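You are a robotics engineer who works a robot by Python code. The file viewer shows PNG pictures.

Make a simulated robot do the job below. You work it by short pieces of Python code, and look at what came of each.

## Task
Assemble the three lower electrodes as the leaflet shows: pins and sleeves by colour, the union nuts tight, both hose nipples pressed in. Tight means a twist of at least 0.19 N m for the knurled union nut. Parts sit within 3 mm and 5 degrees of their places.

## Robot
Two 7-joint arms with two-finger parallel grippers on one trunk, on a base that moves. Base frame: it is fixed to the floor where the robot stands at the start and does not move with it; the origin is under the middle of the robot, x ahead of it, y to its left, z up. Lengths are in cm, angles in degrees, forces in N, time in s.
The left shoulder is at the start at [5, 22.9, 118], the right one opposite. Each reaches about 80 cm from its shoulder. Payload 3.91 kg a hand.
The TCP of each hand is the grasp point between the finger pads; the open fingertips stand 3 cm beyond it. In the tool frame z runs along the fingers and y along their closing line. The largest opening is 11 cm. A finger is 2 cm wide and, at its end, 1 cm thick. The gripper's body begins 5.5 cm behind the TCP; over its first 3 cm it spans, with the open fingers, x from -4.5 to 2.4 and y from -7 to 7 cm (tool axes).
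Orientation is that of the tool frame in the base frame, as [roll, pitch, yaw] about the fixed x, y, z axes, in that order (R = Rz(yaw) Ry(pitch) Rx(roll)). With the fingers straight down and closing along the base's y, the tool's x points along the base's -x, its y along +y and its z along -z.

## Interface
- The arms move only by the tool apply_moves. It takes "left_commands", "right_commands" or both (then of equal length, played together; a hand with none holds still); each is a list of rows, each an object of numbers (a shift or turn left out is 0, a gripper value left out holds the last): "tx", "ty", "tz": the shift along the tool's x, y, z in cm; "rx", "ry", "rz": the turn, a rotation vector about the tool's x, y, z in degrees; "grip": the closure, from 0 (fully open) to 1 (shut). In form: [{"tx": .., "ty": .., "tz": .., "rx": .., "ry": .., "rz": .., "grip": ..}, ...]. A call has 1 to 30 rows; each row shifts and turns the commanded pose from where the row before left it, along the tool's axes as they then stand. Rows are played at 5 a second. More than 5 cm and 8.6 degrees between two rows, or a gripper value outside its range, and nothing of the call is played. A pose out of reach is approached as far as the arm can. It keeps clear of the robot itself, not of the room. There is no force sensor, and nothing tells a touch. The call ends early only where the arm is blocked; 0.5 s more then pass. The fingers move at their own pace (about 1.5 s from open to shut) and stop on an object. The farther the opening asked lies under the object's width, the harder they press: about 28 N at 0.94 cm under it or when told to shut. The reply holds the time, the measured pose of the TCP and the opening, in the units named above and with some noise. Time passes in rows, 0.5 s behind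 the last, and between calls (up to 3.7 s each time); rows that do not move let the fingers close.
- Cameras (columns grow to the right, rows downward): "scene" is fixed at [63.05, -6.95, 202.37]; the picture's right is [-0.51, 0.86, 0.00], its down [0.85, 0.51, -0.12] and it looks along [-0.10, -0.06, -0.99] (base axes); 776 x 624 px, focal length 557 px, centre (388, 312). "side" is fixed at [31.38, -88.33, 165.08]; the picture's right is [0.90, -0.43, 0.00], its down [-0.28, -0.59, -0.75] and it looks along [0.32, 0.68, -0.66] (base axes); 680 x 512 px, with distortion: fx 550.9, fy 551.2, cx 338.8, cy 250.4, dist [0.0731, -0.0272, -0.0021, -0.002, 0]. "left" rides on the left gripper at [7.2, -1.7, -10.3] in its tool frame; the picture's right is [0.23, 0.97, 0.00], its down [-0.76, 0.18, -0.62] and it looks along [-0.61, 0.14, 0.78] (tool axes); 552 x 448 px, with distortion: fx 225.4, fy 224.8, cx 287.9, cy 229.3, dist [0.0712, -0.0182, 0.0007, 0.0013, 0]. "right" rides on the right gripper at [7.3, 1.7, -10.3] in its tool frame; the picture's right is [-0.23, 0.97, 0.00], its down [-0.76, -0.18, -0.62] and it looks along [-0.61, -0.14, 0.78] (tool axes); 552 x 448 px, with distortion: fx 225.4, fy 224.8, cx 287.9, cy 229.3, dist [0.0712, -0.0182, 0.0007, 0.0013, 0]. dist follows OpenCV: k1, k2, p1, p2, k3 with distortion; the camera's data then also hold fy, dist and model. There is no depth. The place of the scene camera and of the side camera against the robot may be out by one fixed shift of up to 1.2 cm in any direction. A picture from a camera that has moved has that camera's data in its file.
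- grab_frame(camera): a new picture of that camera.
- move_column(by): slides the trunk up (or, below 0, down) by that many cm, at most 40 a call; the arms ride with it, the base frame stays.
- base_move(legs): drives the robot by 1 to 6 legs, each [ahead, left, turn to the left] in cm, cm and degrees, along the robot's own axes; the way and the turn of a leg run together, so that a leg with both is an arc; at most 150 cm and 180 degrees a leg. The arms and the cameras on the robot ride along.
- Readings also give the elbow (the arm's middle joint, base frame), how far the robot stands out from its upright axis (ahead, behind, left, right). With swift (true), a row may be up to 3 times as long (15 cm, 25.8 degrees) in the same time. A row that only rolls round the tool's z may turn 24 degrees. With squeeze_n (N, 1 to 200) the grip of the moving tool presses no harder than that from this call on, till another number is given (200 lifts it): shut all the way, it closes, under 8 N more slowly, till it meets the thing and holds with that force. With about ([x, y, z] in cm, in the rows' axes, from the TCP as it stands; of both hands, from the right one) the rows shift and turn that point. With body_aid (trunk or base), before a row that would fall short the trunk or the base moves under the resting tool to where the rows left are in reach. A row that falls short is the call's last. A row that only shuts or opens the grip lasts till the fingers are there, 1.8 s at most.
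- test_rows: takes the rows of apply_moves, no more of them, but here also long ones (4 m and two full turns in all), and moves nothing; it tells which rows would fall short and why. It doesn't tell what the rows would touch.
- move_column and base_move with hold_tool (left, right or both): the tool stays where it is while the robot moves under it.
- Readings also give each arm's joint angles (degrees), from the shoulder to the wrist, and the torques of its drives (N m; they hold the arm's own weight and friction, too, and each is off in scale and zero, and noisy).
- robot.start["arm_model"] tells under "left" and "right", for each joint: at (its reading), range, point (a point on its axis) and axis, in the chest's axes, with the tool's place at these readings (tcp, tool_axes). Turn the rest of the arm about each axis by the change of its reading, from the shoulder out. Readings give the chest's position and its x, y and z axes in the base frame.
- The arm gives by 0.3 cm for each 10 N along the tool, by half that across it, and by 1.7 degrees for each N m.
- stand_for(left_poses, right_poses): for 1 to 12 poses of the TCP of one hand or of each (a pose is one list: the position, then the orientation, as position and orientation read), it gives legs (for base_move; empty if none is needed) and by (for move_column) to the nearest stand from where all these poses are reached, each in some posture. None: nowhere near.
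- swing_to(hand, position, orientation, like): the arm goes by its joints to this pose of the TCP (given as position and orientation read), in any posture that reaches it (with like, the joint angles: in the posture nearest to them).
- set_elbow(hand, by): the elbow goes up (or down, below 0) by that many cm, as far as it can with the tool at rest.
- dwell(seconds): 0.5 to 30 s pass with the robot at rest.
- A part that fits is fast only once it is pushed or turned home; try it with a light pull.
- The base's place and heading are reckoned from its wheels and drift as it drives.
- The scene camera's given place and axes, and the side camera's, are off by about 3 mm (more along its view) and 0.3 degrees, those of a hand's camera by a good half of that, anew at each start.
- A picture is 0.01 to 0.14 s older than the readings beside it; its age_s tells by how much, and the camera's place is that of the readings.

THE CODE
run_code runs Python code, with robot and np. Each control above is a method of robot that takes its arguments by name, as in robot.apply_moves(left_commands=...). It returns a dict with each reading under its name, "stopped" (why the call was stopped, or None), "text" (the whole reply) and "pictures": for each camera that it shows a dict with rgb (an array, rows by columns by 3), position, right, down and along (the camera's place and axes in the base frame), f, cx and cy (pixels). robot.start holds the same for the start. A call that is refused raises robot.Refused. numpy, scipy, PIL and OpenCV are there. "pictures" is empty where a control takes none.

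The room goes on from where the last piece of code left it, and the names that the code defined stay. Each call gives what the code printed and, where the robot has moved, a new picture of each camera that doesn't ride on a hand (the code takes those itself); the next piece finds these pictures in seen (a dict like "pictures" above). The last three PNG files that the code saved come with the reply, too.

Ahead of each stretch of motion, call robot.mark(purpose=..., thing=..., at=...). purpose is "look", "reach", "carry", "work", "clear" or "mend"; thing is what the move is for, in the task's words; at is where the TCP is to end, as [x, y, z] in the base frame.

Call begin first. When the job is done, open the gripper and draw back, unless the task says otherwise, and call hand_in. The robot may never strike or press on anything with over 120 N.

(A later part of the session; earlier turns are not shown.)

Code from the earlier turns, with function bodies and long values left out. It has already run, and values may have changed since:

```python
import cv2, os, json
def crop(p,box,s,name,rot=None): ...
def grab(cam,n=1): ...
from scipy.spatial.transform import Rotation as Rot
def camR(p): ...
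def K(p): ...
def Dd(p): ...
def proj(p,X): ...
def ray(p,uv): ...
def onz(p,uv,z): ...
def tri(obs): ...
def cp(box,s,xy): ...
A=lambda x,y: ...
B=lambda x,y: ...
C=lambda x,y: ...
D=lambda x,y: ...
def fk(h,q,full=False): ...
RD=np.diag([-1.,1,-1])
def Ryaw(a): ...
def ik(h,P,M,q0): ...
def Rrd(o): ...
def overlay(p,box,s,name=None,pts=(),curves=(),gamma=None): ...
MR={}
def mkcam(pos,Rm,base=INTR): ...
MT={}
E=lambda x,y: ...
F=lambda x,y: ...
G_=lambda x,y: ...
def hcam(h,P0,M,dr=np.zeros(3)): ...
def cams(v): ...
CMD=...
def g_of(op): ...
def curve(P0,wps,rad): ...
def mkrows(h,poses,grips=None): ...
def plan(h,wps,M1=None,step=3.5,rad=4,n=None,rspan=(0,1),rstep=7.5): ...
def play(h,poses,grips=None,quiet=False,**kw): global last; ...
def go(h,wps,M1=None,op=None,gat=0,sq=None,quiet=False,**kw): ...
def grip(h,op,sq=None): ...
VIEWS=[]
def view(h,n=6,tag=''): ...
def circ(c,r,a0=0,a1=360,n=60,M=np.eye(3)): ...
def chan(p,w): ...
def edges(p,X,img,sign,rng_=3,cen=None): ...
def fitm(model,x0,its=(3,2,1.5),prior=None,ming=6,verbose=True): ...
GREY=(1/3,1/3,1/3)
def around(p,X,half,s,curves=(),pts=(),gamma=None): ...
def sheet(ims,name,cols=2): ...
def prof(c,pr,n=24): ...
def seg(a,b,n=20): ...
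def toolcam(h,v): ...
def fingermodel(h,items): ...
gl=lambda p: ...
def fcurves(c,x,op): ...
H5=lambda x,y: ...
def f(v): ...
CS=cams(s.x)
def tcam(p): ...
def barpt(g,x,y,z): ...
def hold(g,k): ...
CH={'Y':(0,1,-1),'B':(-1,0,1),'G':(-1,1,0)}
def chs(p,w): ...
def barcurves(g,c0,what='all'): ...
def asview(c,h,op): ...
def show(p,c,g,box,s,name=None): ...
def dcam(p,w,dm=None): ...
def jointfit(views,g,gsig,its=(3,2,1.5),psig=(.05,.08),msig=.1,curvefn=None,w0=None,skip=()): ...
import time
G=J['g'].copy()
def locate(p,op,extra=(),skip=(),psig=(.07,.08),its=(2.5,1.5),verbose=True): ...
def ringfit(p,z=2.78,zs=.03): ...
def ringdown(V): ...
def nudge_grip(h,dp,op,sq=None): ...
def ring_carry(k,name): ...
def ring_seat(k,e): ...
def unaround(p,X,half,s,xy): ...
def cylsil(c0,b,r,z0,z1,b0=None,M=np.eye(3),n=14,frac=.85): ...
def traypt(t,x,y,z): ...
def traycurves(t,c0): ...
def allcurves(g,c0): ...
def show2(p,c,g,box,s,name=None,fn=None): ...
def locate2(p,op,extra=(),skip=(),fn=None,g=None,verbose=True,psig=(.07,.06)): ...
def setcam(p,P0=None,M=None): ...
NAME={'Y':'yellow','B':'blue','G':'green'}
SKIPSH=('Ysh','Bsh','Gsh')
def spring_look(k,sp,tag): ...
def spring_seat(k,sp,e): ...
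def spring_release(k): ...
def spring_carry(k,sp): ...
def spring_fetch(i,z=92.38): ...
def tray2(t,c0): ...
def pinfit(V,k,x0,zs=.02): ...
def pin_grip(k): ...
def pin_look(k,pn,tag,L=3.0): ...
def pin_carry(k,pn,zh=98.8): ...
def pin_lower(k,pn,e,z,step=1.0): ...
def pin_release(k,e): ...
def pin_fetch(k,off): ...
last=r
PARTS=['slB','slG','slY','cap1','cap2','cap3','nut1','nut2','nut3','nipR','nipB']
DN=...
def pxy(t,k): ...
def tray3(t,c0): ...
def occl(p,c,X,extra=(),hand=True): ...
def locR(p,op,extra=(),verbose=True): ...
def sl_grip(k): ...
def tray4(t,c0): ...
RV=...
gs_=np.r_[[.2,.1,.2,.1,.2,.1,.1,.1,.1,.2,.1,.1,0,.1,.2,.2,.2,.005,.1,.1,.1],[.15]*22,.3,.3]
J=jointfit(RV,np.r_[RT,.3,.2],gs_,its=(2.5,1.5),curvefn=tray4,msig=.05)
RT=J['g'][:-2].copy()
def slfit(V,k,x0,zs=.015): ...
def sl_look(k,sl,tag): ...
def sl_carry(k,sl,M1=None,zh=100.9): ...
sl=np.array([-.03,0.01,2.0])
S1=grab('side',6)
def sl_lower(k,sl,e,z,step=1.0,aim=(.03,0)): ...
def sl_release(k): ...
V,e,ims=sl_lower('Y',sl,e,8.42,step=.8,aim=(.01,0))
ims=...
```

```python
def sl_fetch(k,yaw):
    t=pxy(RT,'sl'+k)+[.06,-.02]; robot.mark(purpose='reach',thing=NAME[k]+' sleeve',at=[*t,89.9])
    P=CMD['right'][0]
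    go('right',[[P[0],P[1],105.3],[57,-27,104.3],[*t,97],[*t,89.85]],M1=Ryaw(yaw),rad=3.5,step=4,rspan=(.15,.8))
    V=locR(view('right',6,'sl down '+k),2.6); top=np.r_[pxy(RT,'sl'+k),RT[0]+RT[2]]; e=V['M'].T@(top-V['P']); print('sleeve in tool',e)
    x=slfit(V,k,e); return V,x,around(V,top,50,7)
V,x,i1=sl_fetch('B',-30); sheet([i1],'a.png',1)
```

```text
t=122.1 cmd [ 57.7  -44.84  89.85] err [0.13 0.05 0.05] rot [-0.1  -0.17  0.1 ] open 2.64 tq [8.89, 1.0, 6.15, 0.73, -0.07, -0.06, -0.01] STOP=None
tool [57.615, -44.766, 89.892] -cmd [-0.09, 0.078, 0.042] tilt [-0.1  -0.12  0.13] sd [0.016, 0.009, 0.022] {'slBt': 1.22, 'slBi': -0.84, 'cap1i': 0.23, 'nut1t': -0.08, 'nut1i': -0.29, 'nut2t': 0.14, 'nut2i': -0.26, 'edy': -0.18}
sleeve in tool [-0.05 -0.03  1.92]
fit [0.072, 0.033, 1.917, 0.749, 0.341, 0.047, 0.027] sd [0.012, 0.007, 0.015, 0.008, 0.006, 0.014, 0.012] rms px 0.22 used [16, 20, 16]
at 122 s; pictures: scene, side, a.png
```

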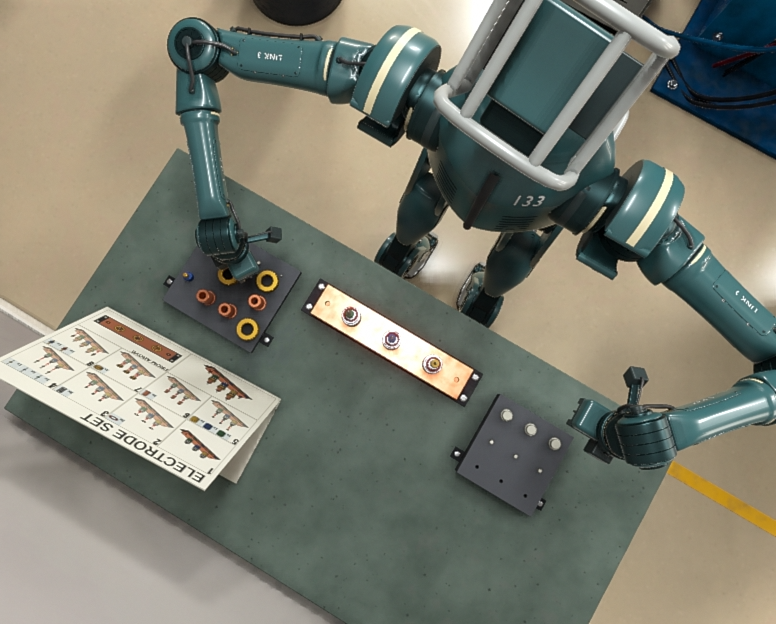

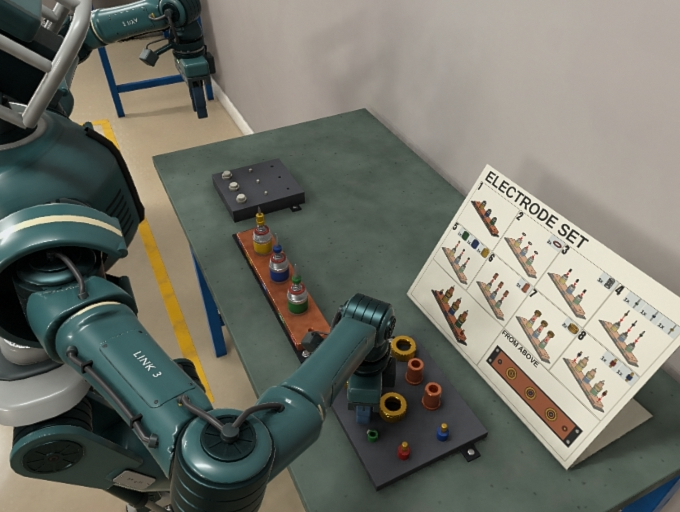

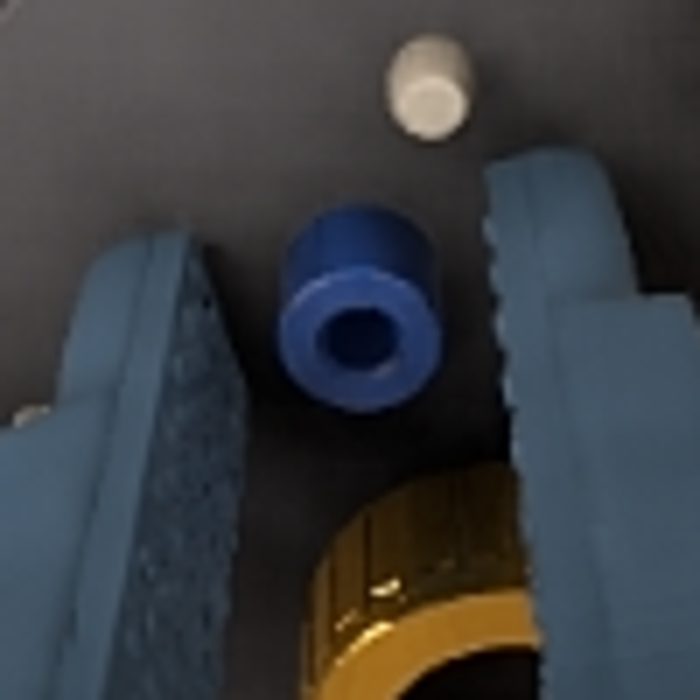

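```python
VR4=V; crop(VR4,(0,0,552,260),3,'b.png')
RGONE=set(); VR4['skip']=('slYt','slYi','slYb'); VR4['psig']=(.1,.1); setcam(VR4)
RV['R4']=VR4
t0=time.time(); J=jointfit(RV,np.r_[RT,.38,.29],gs_,its=(2.5,1.5),curvefn=tray4,msig=.08); print(time.time()-t0)
print(dict(zip(DN,J['g'].round(3).tolist())),J['g'][-2:]); print({k:pxy(J['g'],k).round(3).tolist() for k in PARTS}); print(np.degrees(J['dm']))
for n in ('R2','R3','R4','R1'): print(n,J['w'][n][:3],np.degrees(J['w'][n][3:]),{k:v[0] for k,v in J['info'][n].items()})
show2(VR4,J['cams']['R4'],J['g'],(100,0,552,250),4,'a.png',fn=tray4); RGONE={'slY'}
```

```text
96.19676947593689
{'tz': 86.463, 'slR': 0.745, 'slH': 1.404, 'capR': 1.227, 'capH': 4.073, 'capr': 0.769, 'flR': 1.43, 'flZ': 0.149, 'nutR': 2.151, 'nutH': 2.173, 'nutr': 1.328, 'nipR': 0.871, 'nipH': 1.75, 'stR': 0.374, 'stH': 3.233, 'edy': -56.422, 'edx': 73.713, 'yaw': 0.008, 'rB': 0.328, 'rG': 0.425, 'rY': 0.269} [0.27 0.25]
{'slB': [57.668, -44.782], 'slG': [56.803, -49.524], 'slY': [63.078, -53.364], 'cap1': [63.9, -38.413], 'cap2': [68.47, -42.692], 'cap3': [68.439, -48.051], 'nut1': [59.018, -39.021], 'nut2': [61.924, -46.663], 'nut3': [69.585, -37.072], 'nipR': [59.722, -53.927], 'nipB': [66.704, -53.874]}
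[ 0.02 -0.06  0.02  0.05 -0.01 -0.  ]
R2 [-0.13  0.01  0.09] [-0.05  0.04  0.15] {'slBt': 0.03, 'slBi': 0.05, 'slGt': -0.01, 'slGi': 0.11, 'slYt': 0.1, 'slYi': 0.06, 'cap1t': 0.16, 'cap1i': -0.14, 'cap1f': 0.71, 'cap3t': 0.16, 'cap3i': -0.13, 'cap3f': 0.13, 'nut1t': 0.17, 'nut1i': -0.15, 'nut2t': 0.17, 'nut2i': -0.24, 'nut3t': 0.22, 'nut3i': -0.05, 'nipRl': -0.19, 'nipRr': -0.41, 'nipRs': 0.1, 'nipBl': -0.0, 'nipBr': 0.19, 'nipBs': -0.06, 'edy': 0.1, 'edx': 0.13, 'slBb': 0.04, 'slGb': 0.45, 'slYb': 0.05, 'nipRb': 0.11, 'nipBb': -0.0}
R3 [-0.14  0.01  0.06] [ 0.02 -0.09  0.08] {'slBt': -0.3, 'slBi': 0.14, 'slGt': -0.03, 'slGi': -0.06, 'slYt': -0.07, 'slYi': 0.0, 'cap1f': -0.17, 'cap2f': -0.14, 'cap3f': -0.3, 'nut2t': -0.11, 'nut2i': -0.26, 'nipRl': -0.04, 'nipRr': -0.15, 'nipRs': -0.22, 'nipBl': 0.19, 'nipBr': 0.03, 'edy': 0.05, 'slBb': -0.22, 'slGb': 0.51, 'slYb': -0.24, 'nipRb': -0.18, 'nipBb': -0.16}
R4 [-0.1   0.06  0.02] [-0.04  0.01  0.11] {'slBt': 0.15, 'slBi': -0.5, 'cap1i': 0.11, 'nut1t': -0.11, 'nut1i': -0.13, 'nut2t': 0.25, 'nut2i': -0.06, 'edy': -0.26, 'slBb': -0.2, 'slGb': -0.42}
R1 [ 0.01 -0.01 -0.01] [ 0.   -0.   -0.02] {'slBt': 0.08, 'slGt': -0.15, 'slYt': -0.08, 'cap1t': -0.03, 'cap1i': -0.11, 'cap1f': -0.25, 'cap2t': -0.1, 'cap2i': -0.08, 'cap2f': -0.03, 'cap3t': -0.11, 'cap3i': -0.01, 'cap3f': -0.03, 'nut1t': -0.03, 'nut1i': 0.04, 'nut2t': -0.03, 'nut2i': 0.03, 'nut3t': -0.04, 'nut3i': 0.09, 'nipRl': -0.05, 'nipRr': 0.08, 'nipRs': 0.14, 'nipBl': 0.07, 'nipBr': 0.15, 'nipBs': 0.13, 'edy': -0.04, 'edx': -0.26, 'slBb': 0.63, 'slGb': 0.56, 'slYb': 0.52, 'nipRb': 0.2, 'nipBb': 0.3}
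at 122 s; pictures: b.png, a.png
```

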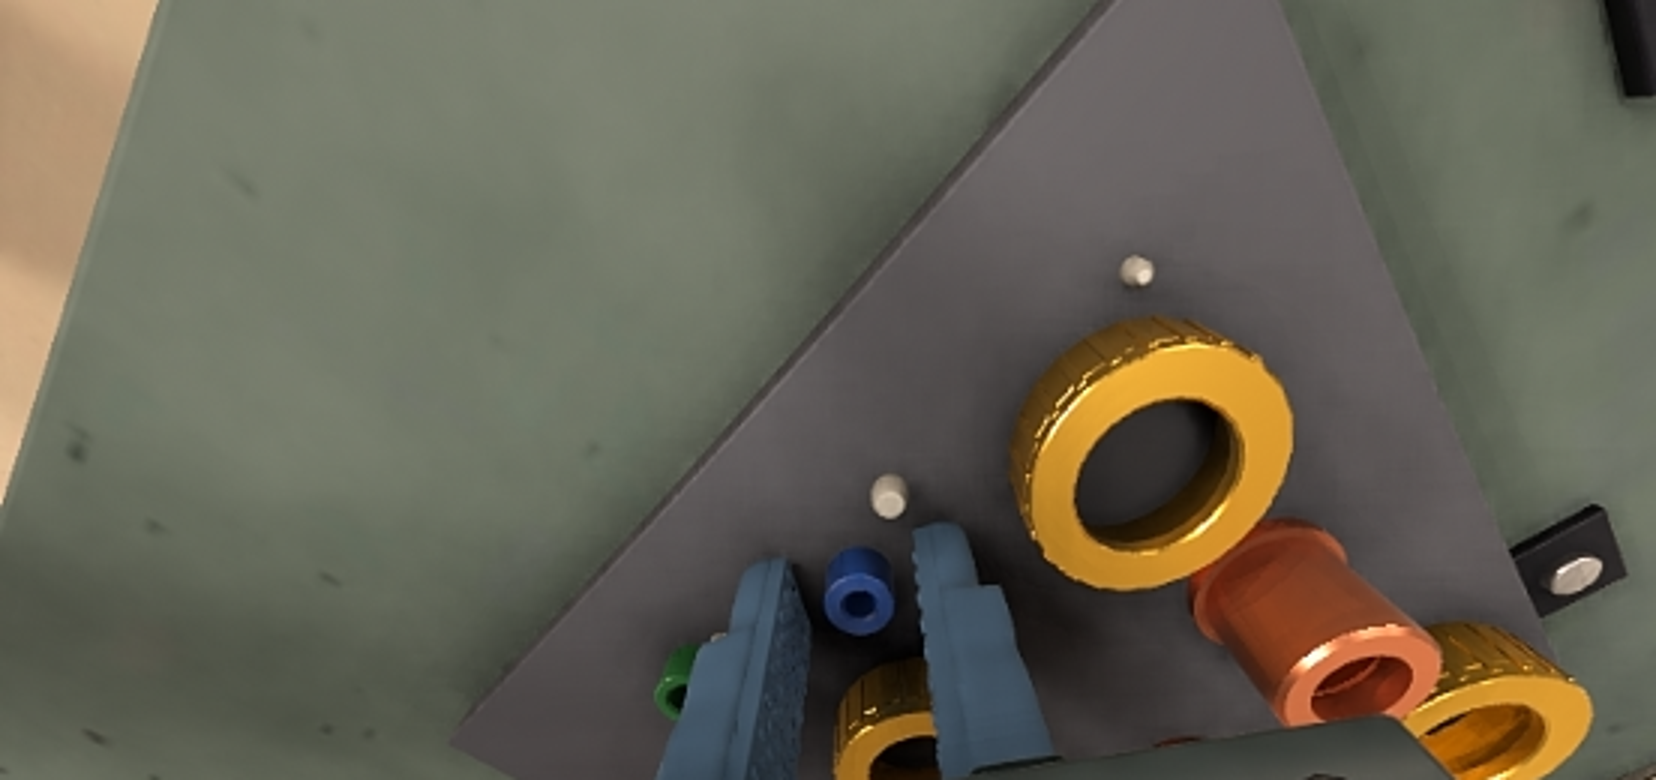

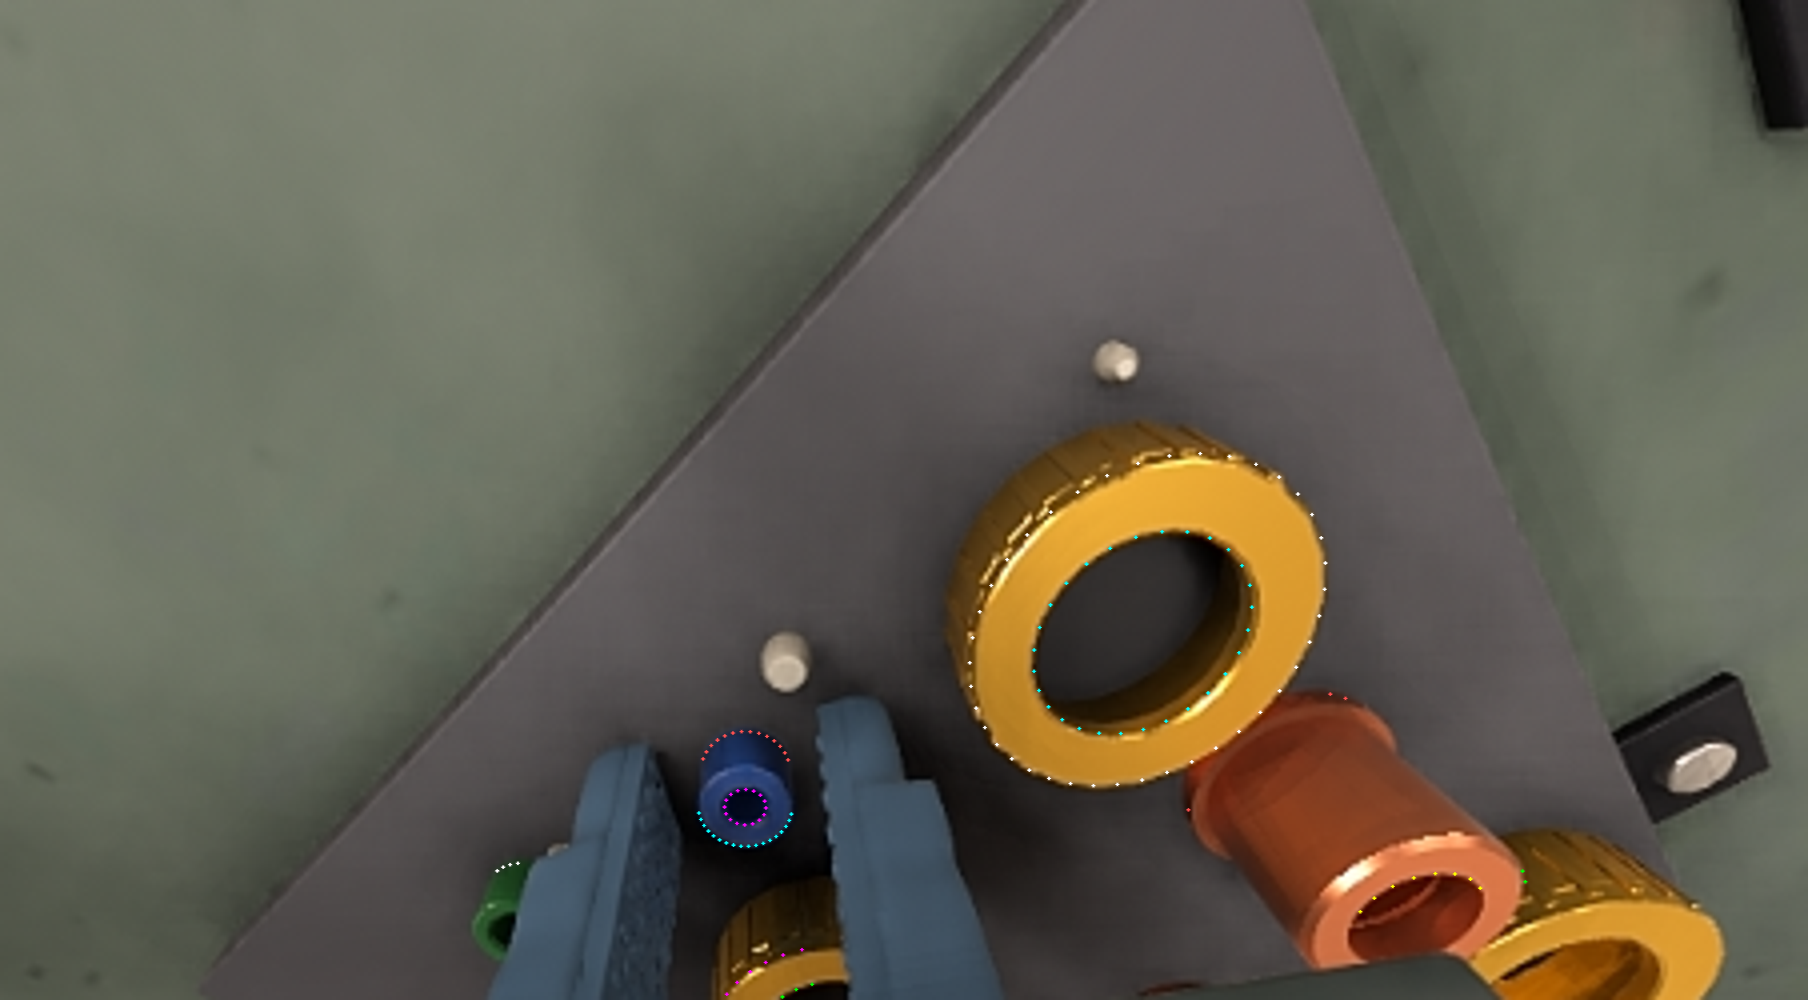

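```python
RT=J['g'][:-2].copy(); w0=RT.copy()
MR['right']=Rot.from_rotvec(J['dm'][3:]*0).as_matrix()@MR['right']
def sl_grip(k):
    top=np.r_[pxy(RT,'sl'+k),RT[0]+RT[2]]
    V=locR(VIEWS[-1],2.6,verbose=False); e=V['M'].T@(top-V['P']); print('pre',e)
    grip('right',0,sq=12); RGONE.add('sl'+k)
    V=setcam(view('right',6,'sl gripped '+k)); x=slfit(V,k,np.array([e[0],0,e[2]]))
    return np.array([x[0],x[1],x[2]])
sl=sl_grip('B')
if 1.35<last['right_opening']<1.55:
    V,e,ims=sl_carry('B',sl,M1=RD,zh=100.6); sheet(ims,'a.png')
```

```text
pre [-0.04  0.    2.02]
t=123.0 cmd [ 57.7  -44.84  89.85] err [0.14 0.05 0.03] rot [-0.1  -0.17  0.1 ] open 1.46 tq [9.07, 1.05, 6.03, 0.48, 0.02, 0.01, -0.04] STOP=None
fit [-0.006, -0.001, 2.024, 0.763, 0.334, -0.023, -0.002] sd [0.012, 0.008, 0.015, 0.011, 0.006, 0.016, 0.014] rms px 0.22 used [13, 20, 15]
t=126.4 cmd [ 56.39 -10.43 104.02] err [ 0.04 -0.1  -0.06] rot [-0.2  0.1  0. ] open 1.46 tq [13.02, 0.6, 6.48, -0.68, 0.01, -0.07, -0.03] STOP=None
tool [56.336, -10.42, 104.126] -cmd [-0.053, 0.01, 0.103] tilt [-0.19  0.05  0.15] sd [0.022, 0.022, 0.021] {'Yb0': (0.13, 24), 'Yb1': (0.07, 24), 'Bb0': (-0.26, 24), 'Bb1': (0.21, 18), 'Gb0': (-0.42, 24), 'Gb1': (0.11, 20), 'hL': (-0.38, 20), 'hLend': (0.13, 14), 'hR': (-0.1, 12), 'hRend': (0.18, 10), 'far': (0.12, 36)}
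fit [-0.01, 0.012, 2.024, 0.743, 0.345, 0.005, 0.006] sd [0.012, 0.007, 0.015, 0.008, 0.006, 0.014, 0.014] rms px 0.23 used [16, 20, 16]
sleeve foot rel holder [ 0.05  0.01 13.22]
at 126 s; pictures: scene, side, a.png
```

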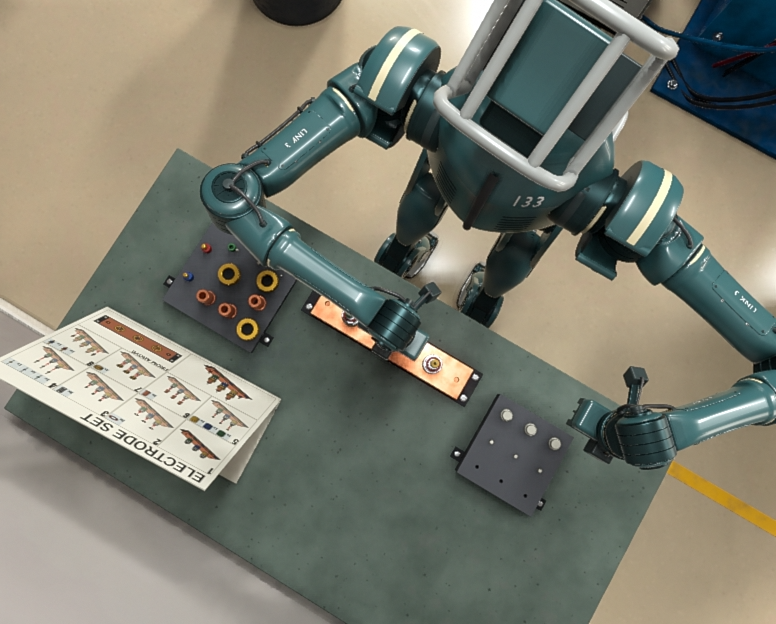

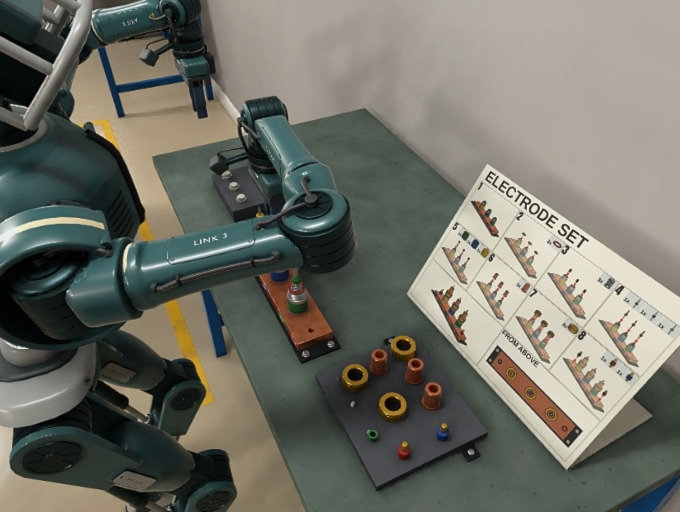

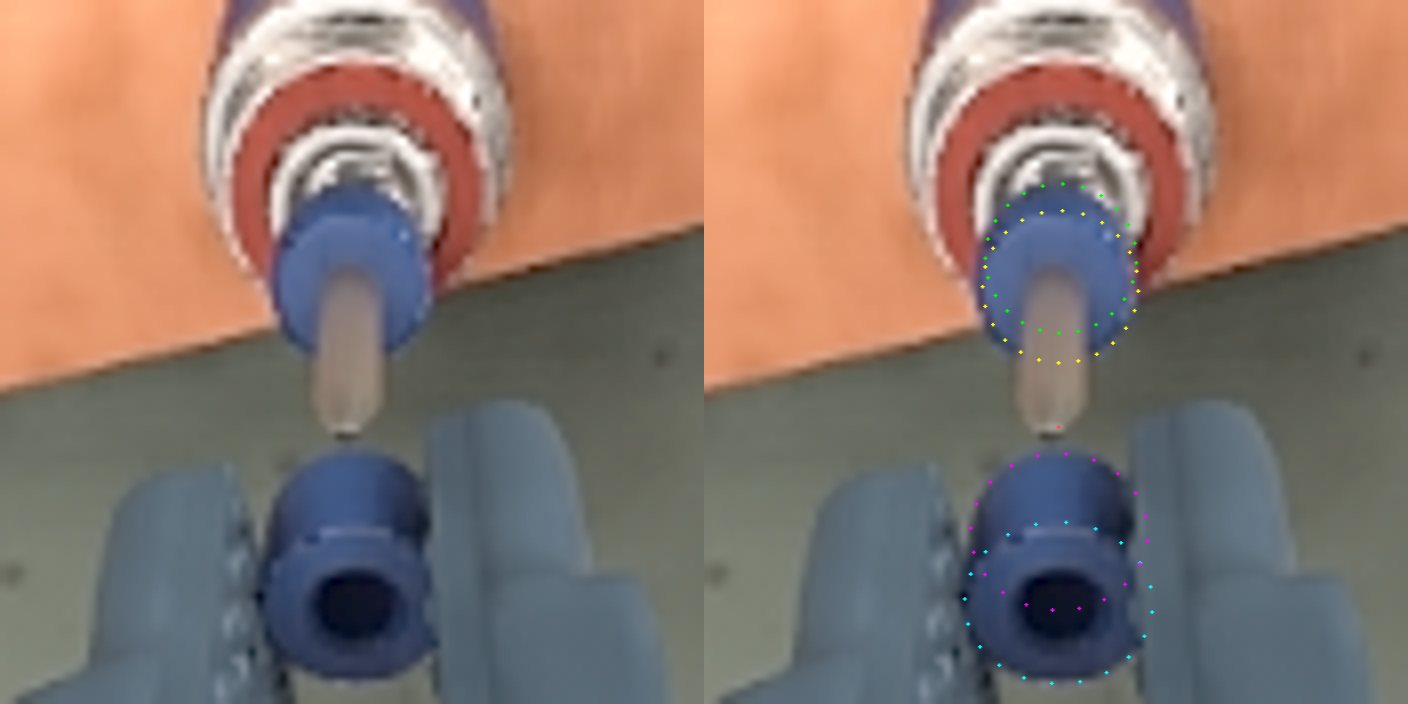

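```python
V,e,ims=sl_lower('B',sl,e,10.0,step=.9,aim=(.03,-.06)); sheet(ims,'a.png')
```

```text
t=127.6 cmd [ 56.37 -10.5  100.8 ] err [ 0.02 -0.06  0.02] rot [-0.2  0.1  0.1] open 1.46 tq [13.1, 0.07, 6.59, -0.25, -0.03, -0.07, 0.03] STOP=None
tool [56.314, -10.534, 100.905] -cmd [-0.058, -0.038, 0.1] tilt [-0.24  0.05  0.16] sd [0.018, 0.018, 0.017] {'Yb0': (0.11, 24), 'Yb1': (0.1, 23), 'Bb0': (-0.43, 24), 'Bb1': (0.26, 18), 'Gb0': (-0.15, 24), 'Gb1': (0.15, 21), 'hL': (-0.32, 20), 'hLend': (0.01, 13), 'hR': (-0.03, 13), 'hRend': (0.35, 9), 'far': (0.11, 31)}
fit [-0.012, 0.001, 2.024, 0.745, 0.35, -0.0, 0.014] sd [0.012, 0.009, 0.015, 0.01, 0.007, 0.015, 0.019] rms px 0.36 used [16, 20, 12]
sleeve foot rel holder [ 0.03 -0.12 10.  ]
at 128 s; pictures: scene, side, a.png
```

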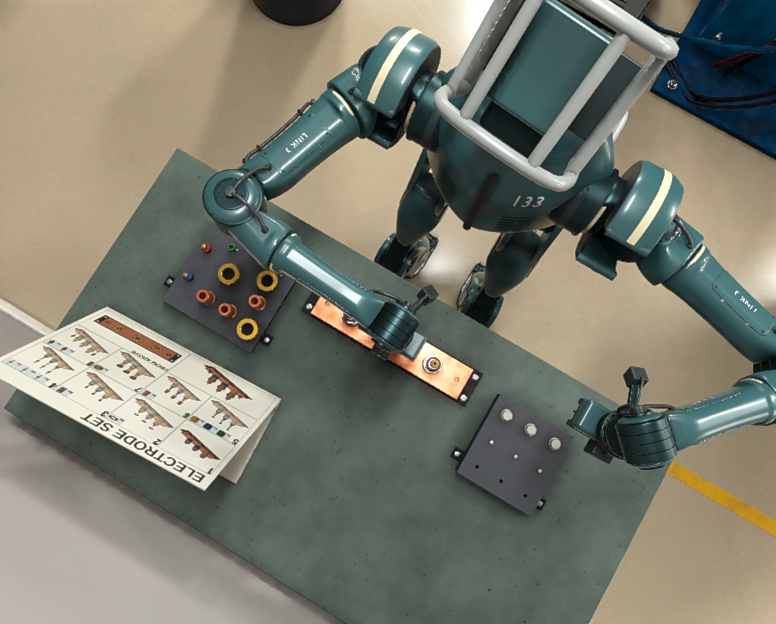

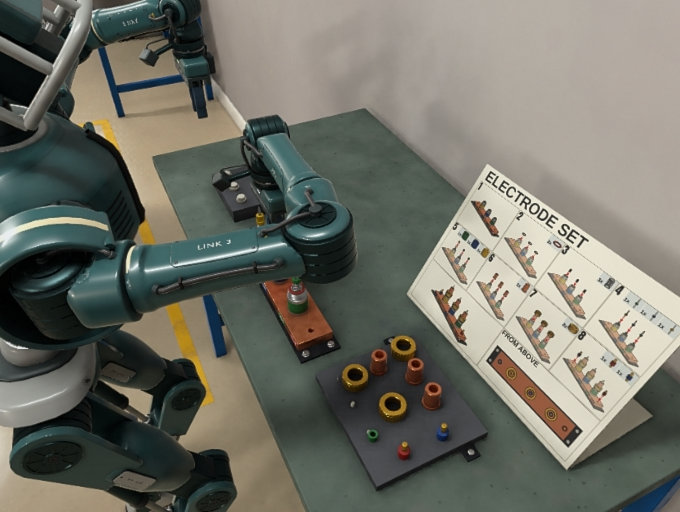

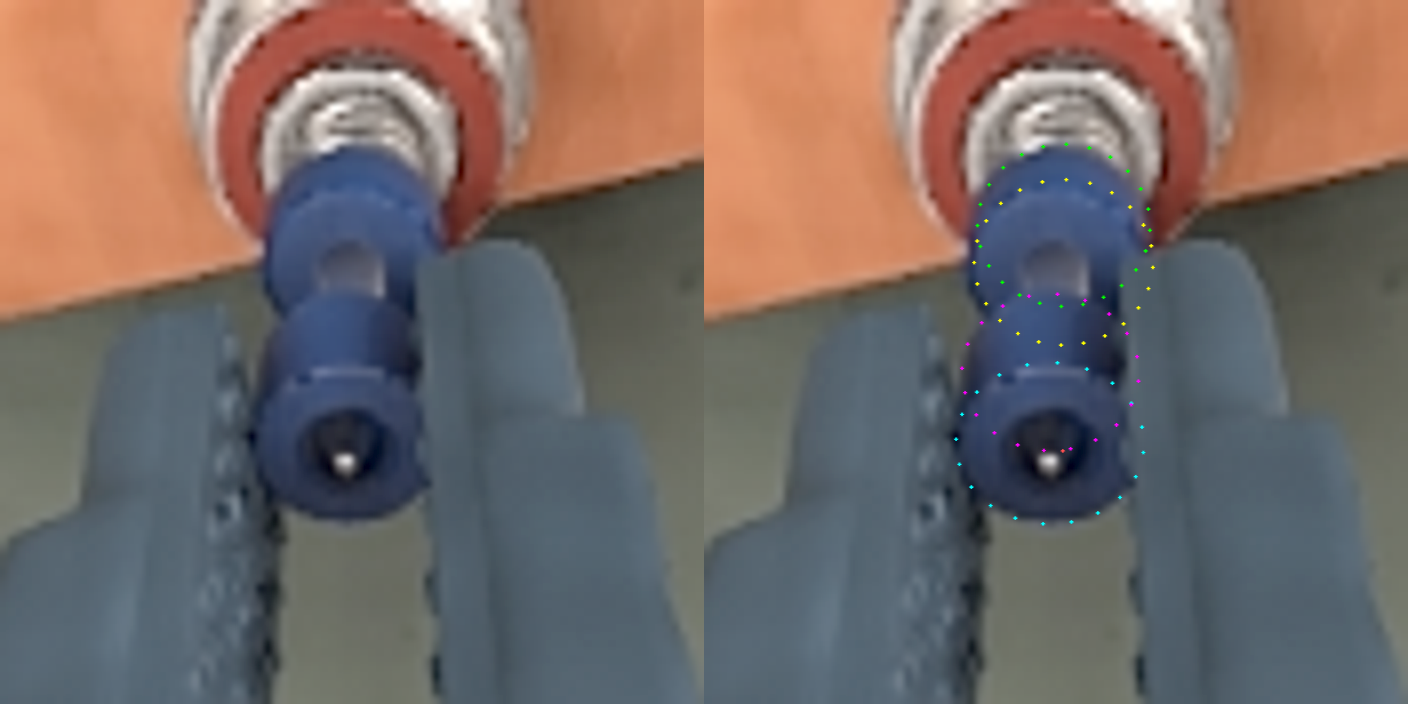

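```python
V,e,ims=sl_lower('B',sl,e,8.36,step=.8,aim=(.01,-.01))
if np.hypot(*e[:2])<.13 and e[2]<8.5:
    ims=sl_release('B')
    V,x,i1=sl_fetch('G',-62); ims.append(i1)
sheet([cv2.resize(i,(600,600)) for i in ims],'a.png',3)
```

```text
t=128.5 cmd [ 56.35 -10.39  99.17] err [ 0.03  0.12 -0.1 ] rot [-0.2  0.1  0.1] open 1.46 tq [13.08, -0.1, 6.43, -0.52, 0.0, -0.02, -0.03] STOP=None
tool [56.303, -10.326, 99.25] -cmd [-0.051, 0.062, 0.084] tilt [-0.25  0.03  0.17] sd [0.016, 0.016, 0.016] {'Yb0': (0.07, 24), 'Yb1': (0.0, 24), 'Bb0': (-0.49, 24), 'Bb1': (0.29, 20), 'Gb0': (-0.15, 24), 'Gb1': (0.19, 22), 'hL': (-0.2, 20), 'hLend': (0.18, 12), 'hR': (-0.09, 11), 'hRend': (0.32, 9), 'far': (0.11, 31)}
fit [-0.064, -0.009, 2.024, 0.695, 0.426, 0.009, -0.004] sd [0.016, 0.007, 0.015, 0.014, 0.008, 0.019, 0.027] rms px 0.17 used [7, 14, 7]
sleeve foot rel holder [0.07 0.08 8.34]
t=129.1 cmd [ 56.35 -10.39  99.17] err [ 0.08 -0.01 -0.02] rot [-0.1 -0.3  0.1] open 2.64 tq [13.29, 0.25, 6.17, -0.4, 0.04, -0.01, -0.02] STOP=None
t=133.1 cmd [ 56.86 -49.54  89.85] err [0.12 0.09 0.03] rot [0.26 0.14 0.2 ] open 2.64 tq [7.83, 1.48, 6.12, 0.07, 0.06, -0.07, -0.06] STOP=None
tool [56.749, -49.459, 89.915] -cmd [-0.114, 0.085, 0.065] tilt [0.19 0.07 0.2 ] sd [0.013, 0.01, 0.021] {'slGt': 0.05, 'slGi': -0.29, 'cap2f': -0.29, 'cap3f': -0.46, 'nut1t': -0.06, 'nut2t': -0.04, 'nut2i': -0.11}
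sleeve in tool [-0.09  0.02  2.05]
fit [-0.057, 0.024, 2.047, 0.759, 0.446, -0.123, -0.1] sd [0.012, 0.008, 0.015, 0.011, 0.006, 0.019, 0.024] rms px 0.46 used [14, 20, 14]
at 133 s; pictures: scene, side, a.png
```

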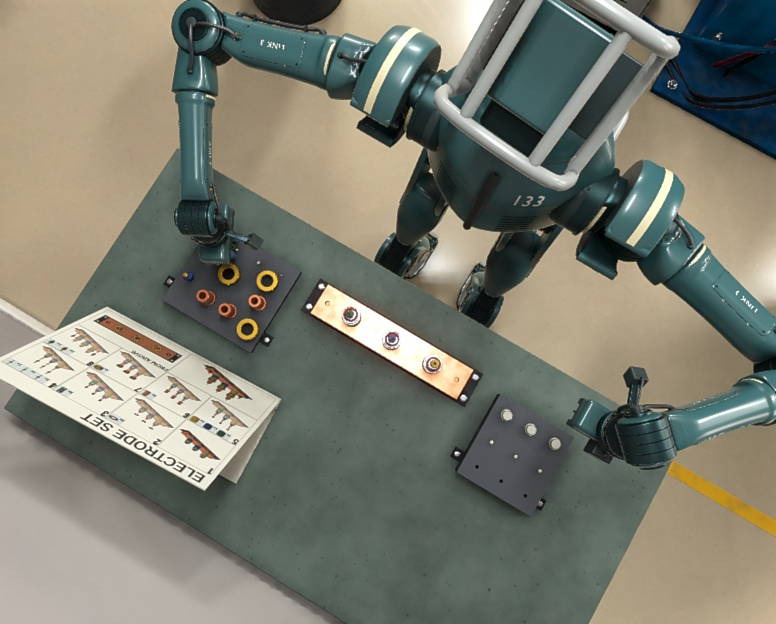

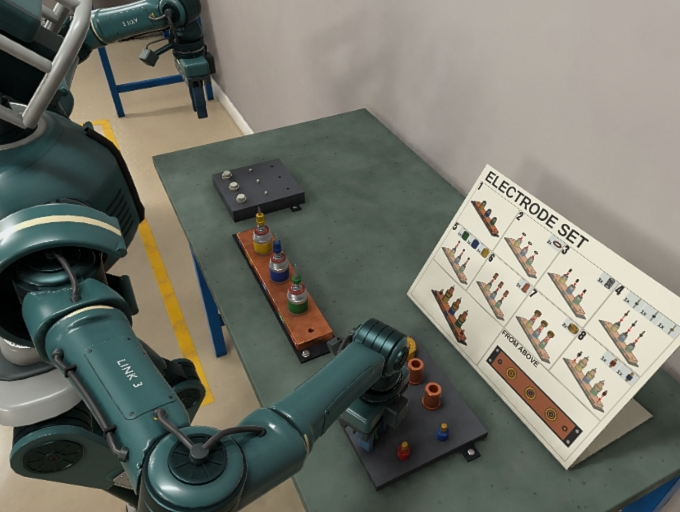

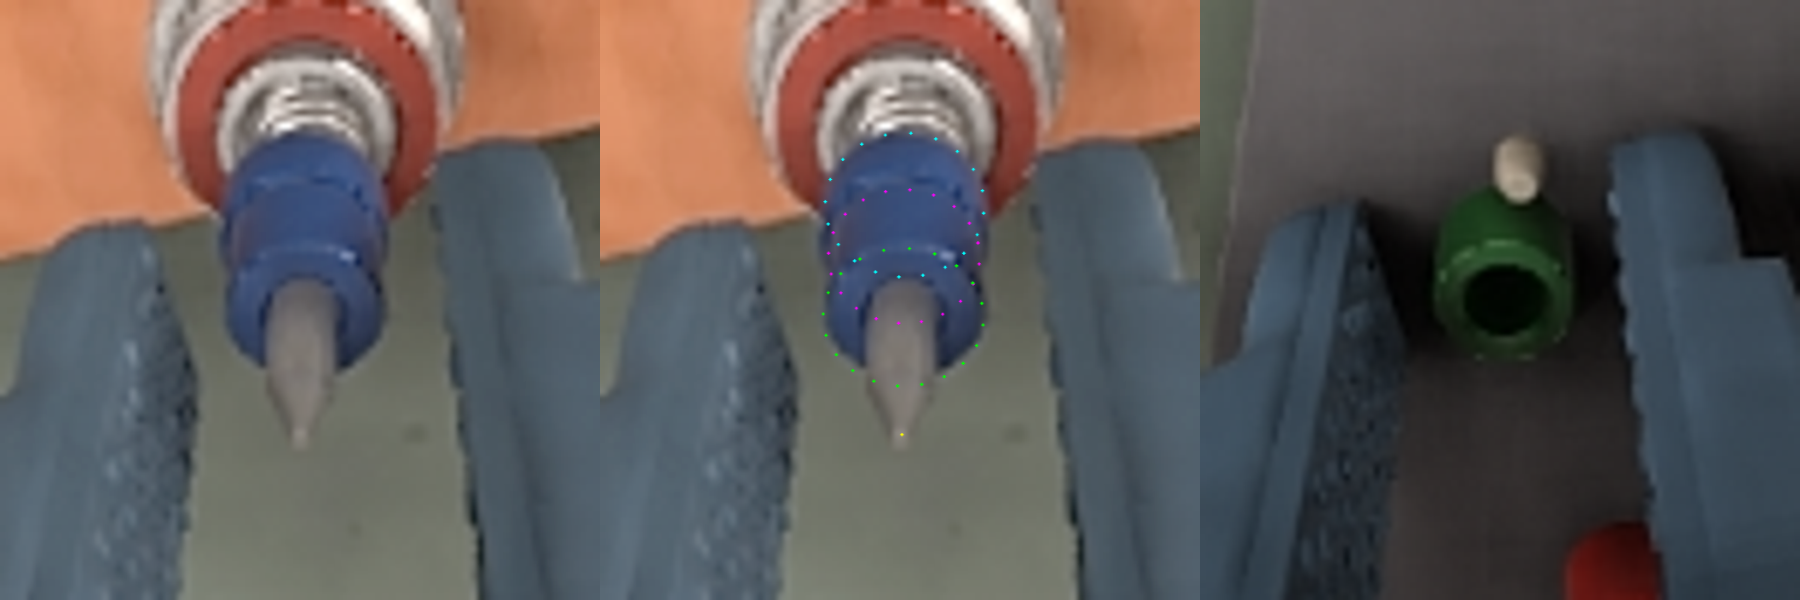

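```python
sl=sl_grip('G')
if 1.35<last['right_opening']<1.55:
    V,e,ims=sl_carry('G',sl,M1=RD,zh=100.6); sheet(ims,'a.png')
```

```text
pre [-0.09  0.02  2.05]
t=134.3 cmd [ 56.86 -49.54  89.85] err [0.12 0.07 0.02] rot [0.22 0.01 0.2 ] open 1.44 tq [7.88, 1.1, 5.97, 0.31, 0.04, 0.02, -0.06] STOP=None
fit [-0.025, 0.009, 2.048, 0.728, 0.451, -0.064, -0.099] sd [0.012, 0.011, 0.015, 0.018, 0.006, 0.023, 0.033] rms px 0.42 used [2, 16, 14]
t=138.0 cmd [ 56.45 -19.95 104.05] err [-0.04  0.06  0.06] rot [-0.1 -0.1  0.2] open 1.44 tq [12.01, -0.45, 5.86, -1.24, -0.02, -0.05, -0.01] STOP=None
tool [56.361, -19.896, 104.188] -cmd [-0.085, 0.053, 0.14] tilt [-0.11 -0.11  0.25] sd [0.023, 0.024, 0.025] {'Yb0': (0.18, 24), 'Yb1': (0.07, 24), 'Bb0': (-0.86, 24), 'Bb1': (0.06, 19), 'Gb0': (-0.21, 24), 'Gb1': (0.31, 18), 'hR': (-0.29, 20), 'hRend': (0.24, 14), 'far': (0.11, 38)}
fit [-0.063, 0.007, 2.048, 0.748, 0.43, -0.029, 0.01] sd [0.015, 0.008, 0.015, 0.012, 0.007, 0.016, 0.014] rms px 0.37 used [9, 17, 15]
sleeve foot rel holder [ 0.06  0.05 13.26]
at 138 s; pictures: scene, side, a.png
```

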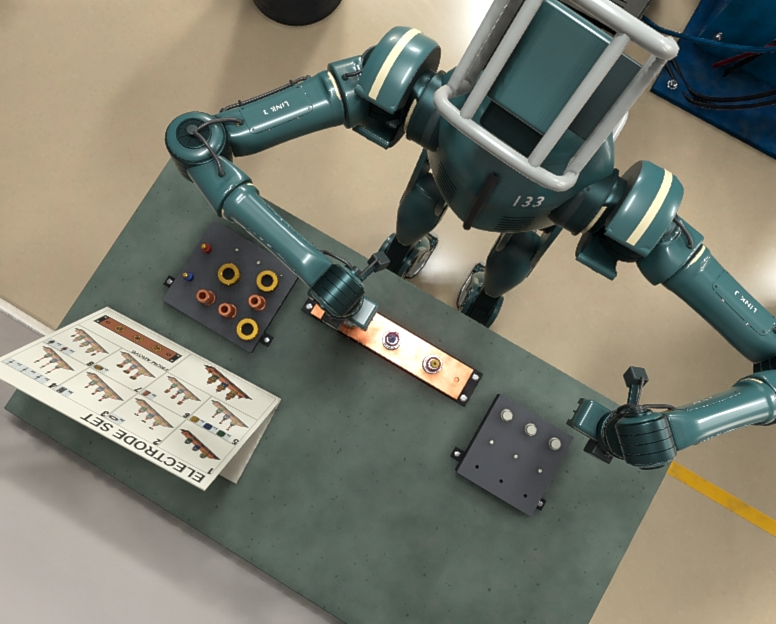

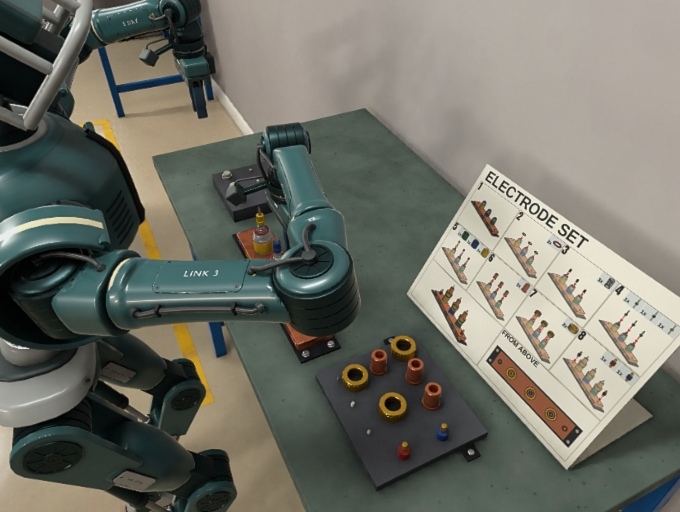

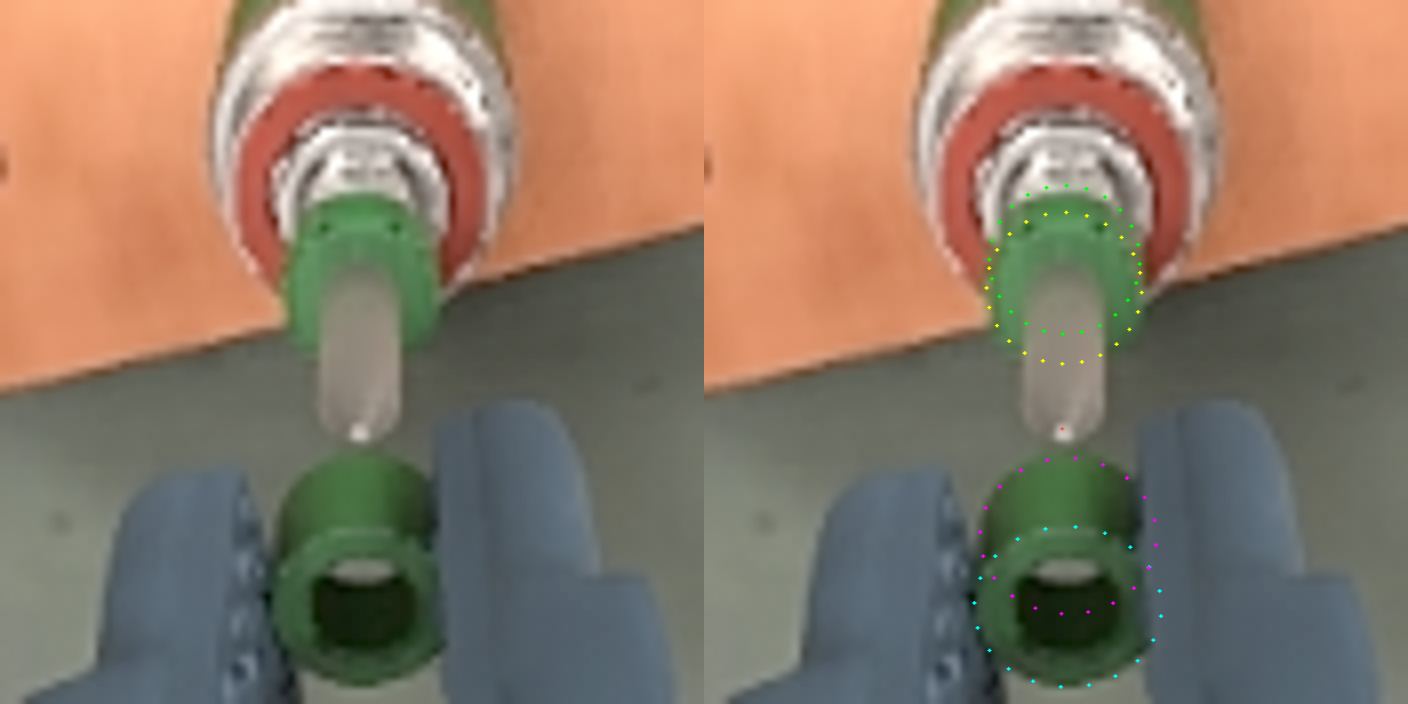

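```python
V,e,ims=sl_lower('G',sl,e,10.0,step=.9,aim=(.04,.01))
ims=ims[:1]
if np.hypot(*e[:2])<.14 and e[2]<10.15:
    V,e,i2=sl_lower('G',sl,e*[.7,.7,1],8.36,step=.8,aim=(.01,0))
    if np.hypot(*e[:2])<.14 and e[2]<8.5: ims+=sl_release('G')
sheet([cv2.resize(i,(600,600)) for i in ims],'a.png',3)
```

```text
t=139.3 cmd [ 56.43 -19.99 100.79] err [ 0.01 -0.04 -0.06] rot [-0.1 -0.   0.2] open 1.44 tq [12.05, -0.65, 6.11, -0.49, -0.03, -0.05, -0.01] STOP=None
tool [56.331, -19.951, 100.851] -cmd [-0.095, 0.038, 0.06] tilt [-0.11 -0.04  0.24] sd [0.019, 0.02, 0.021] {'Yb0': (0.08, 24), 'Yb1': (0.1, 23), 'Bb0': (-0.7, 23), 'Bb1': (0.14, 21), 'Gb0': (-0.32, 24), 'Gb1': (0.29, 18), 'hR': (-0.28, 20), 'hRend': (0.15, 14), 'far': (0.12, 33)}
fit [-0.033, 0.004, 2.048, 0.761, 0.452, -0.054, 0.005] sd [0.012, 0.01, 0.015, 0.011, 0.007, 0.017, 0.02] rms px 0.35 used [10, 20, 13]
sleeve foot rel holder [-0.   -0.01  9.92]
t=140.4 cmd [ 56.44 -19.99  99.23] err [ 0.08 -0.01 -0.02] rot [-0.1 -0.1  0.2] open 1.44 tq [12.24, -0.17, 5.97, -0.02, -0.07, -0.01, 0.02] STOP=None
tool [56.338, -19.942, 99.365] -cmd [-0.102, 0.043, 0.134] tilt [-0.1  -0.12  0.24] sd [0.017, 0.018, 0.019] {'Yb0': (0.12, 24), 'Yb1': (-0.0, 17), 'Bb0': (-0.42, 24), 'Bb1': (0.15, 21), 'Gb0': (-0.31, 24), 'Gb1': (0.37, 18), 'hR': (-0.28, 20), 'hRend': (0.19, 14), 'far': (0.14, 32)}
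fit [-0.07, 0.002, 2.048, 0.744, 0.532, -0.075, 0.015] sd [0.025, 0.015, 0.015, 0.02, 0.016, 0.025, 0.035] rms px 0.12 used [0, 8, 5]
sleeve foot rel holder [0.04 0.   8.43]
t=140.9 cmd [ 56.44 -19.99  99.23] err [ 0.08 -0.01 -0.04] rot [-0.1 -0.1  0.2] open 2.65 tq [12.1, -0.18, 5.94, -0.4, 0.01, 0.03, -0.02] STOP=None
at 141 s; pictures: scene, side, a.png
```

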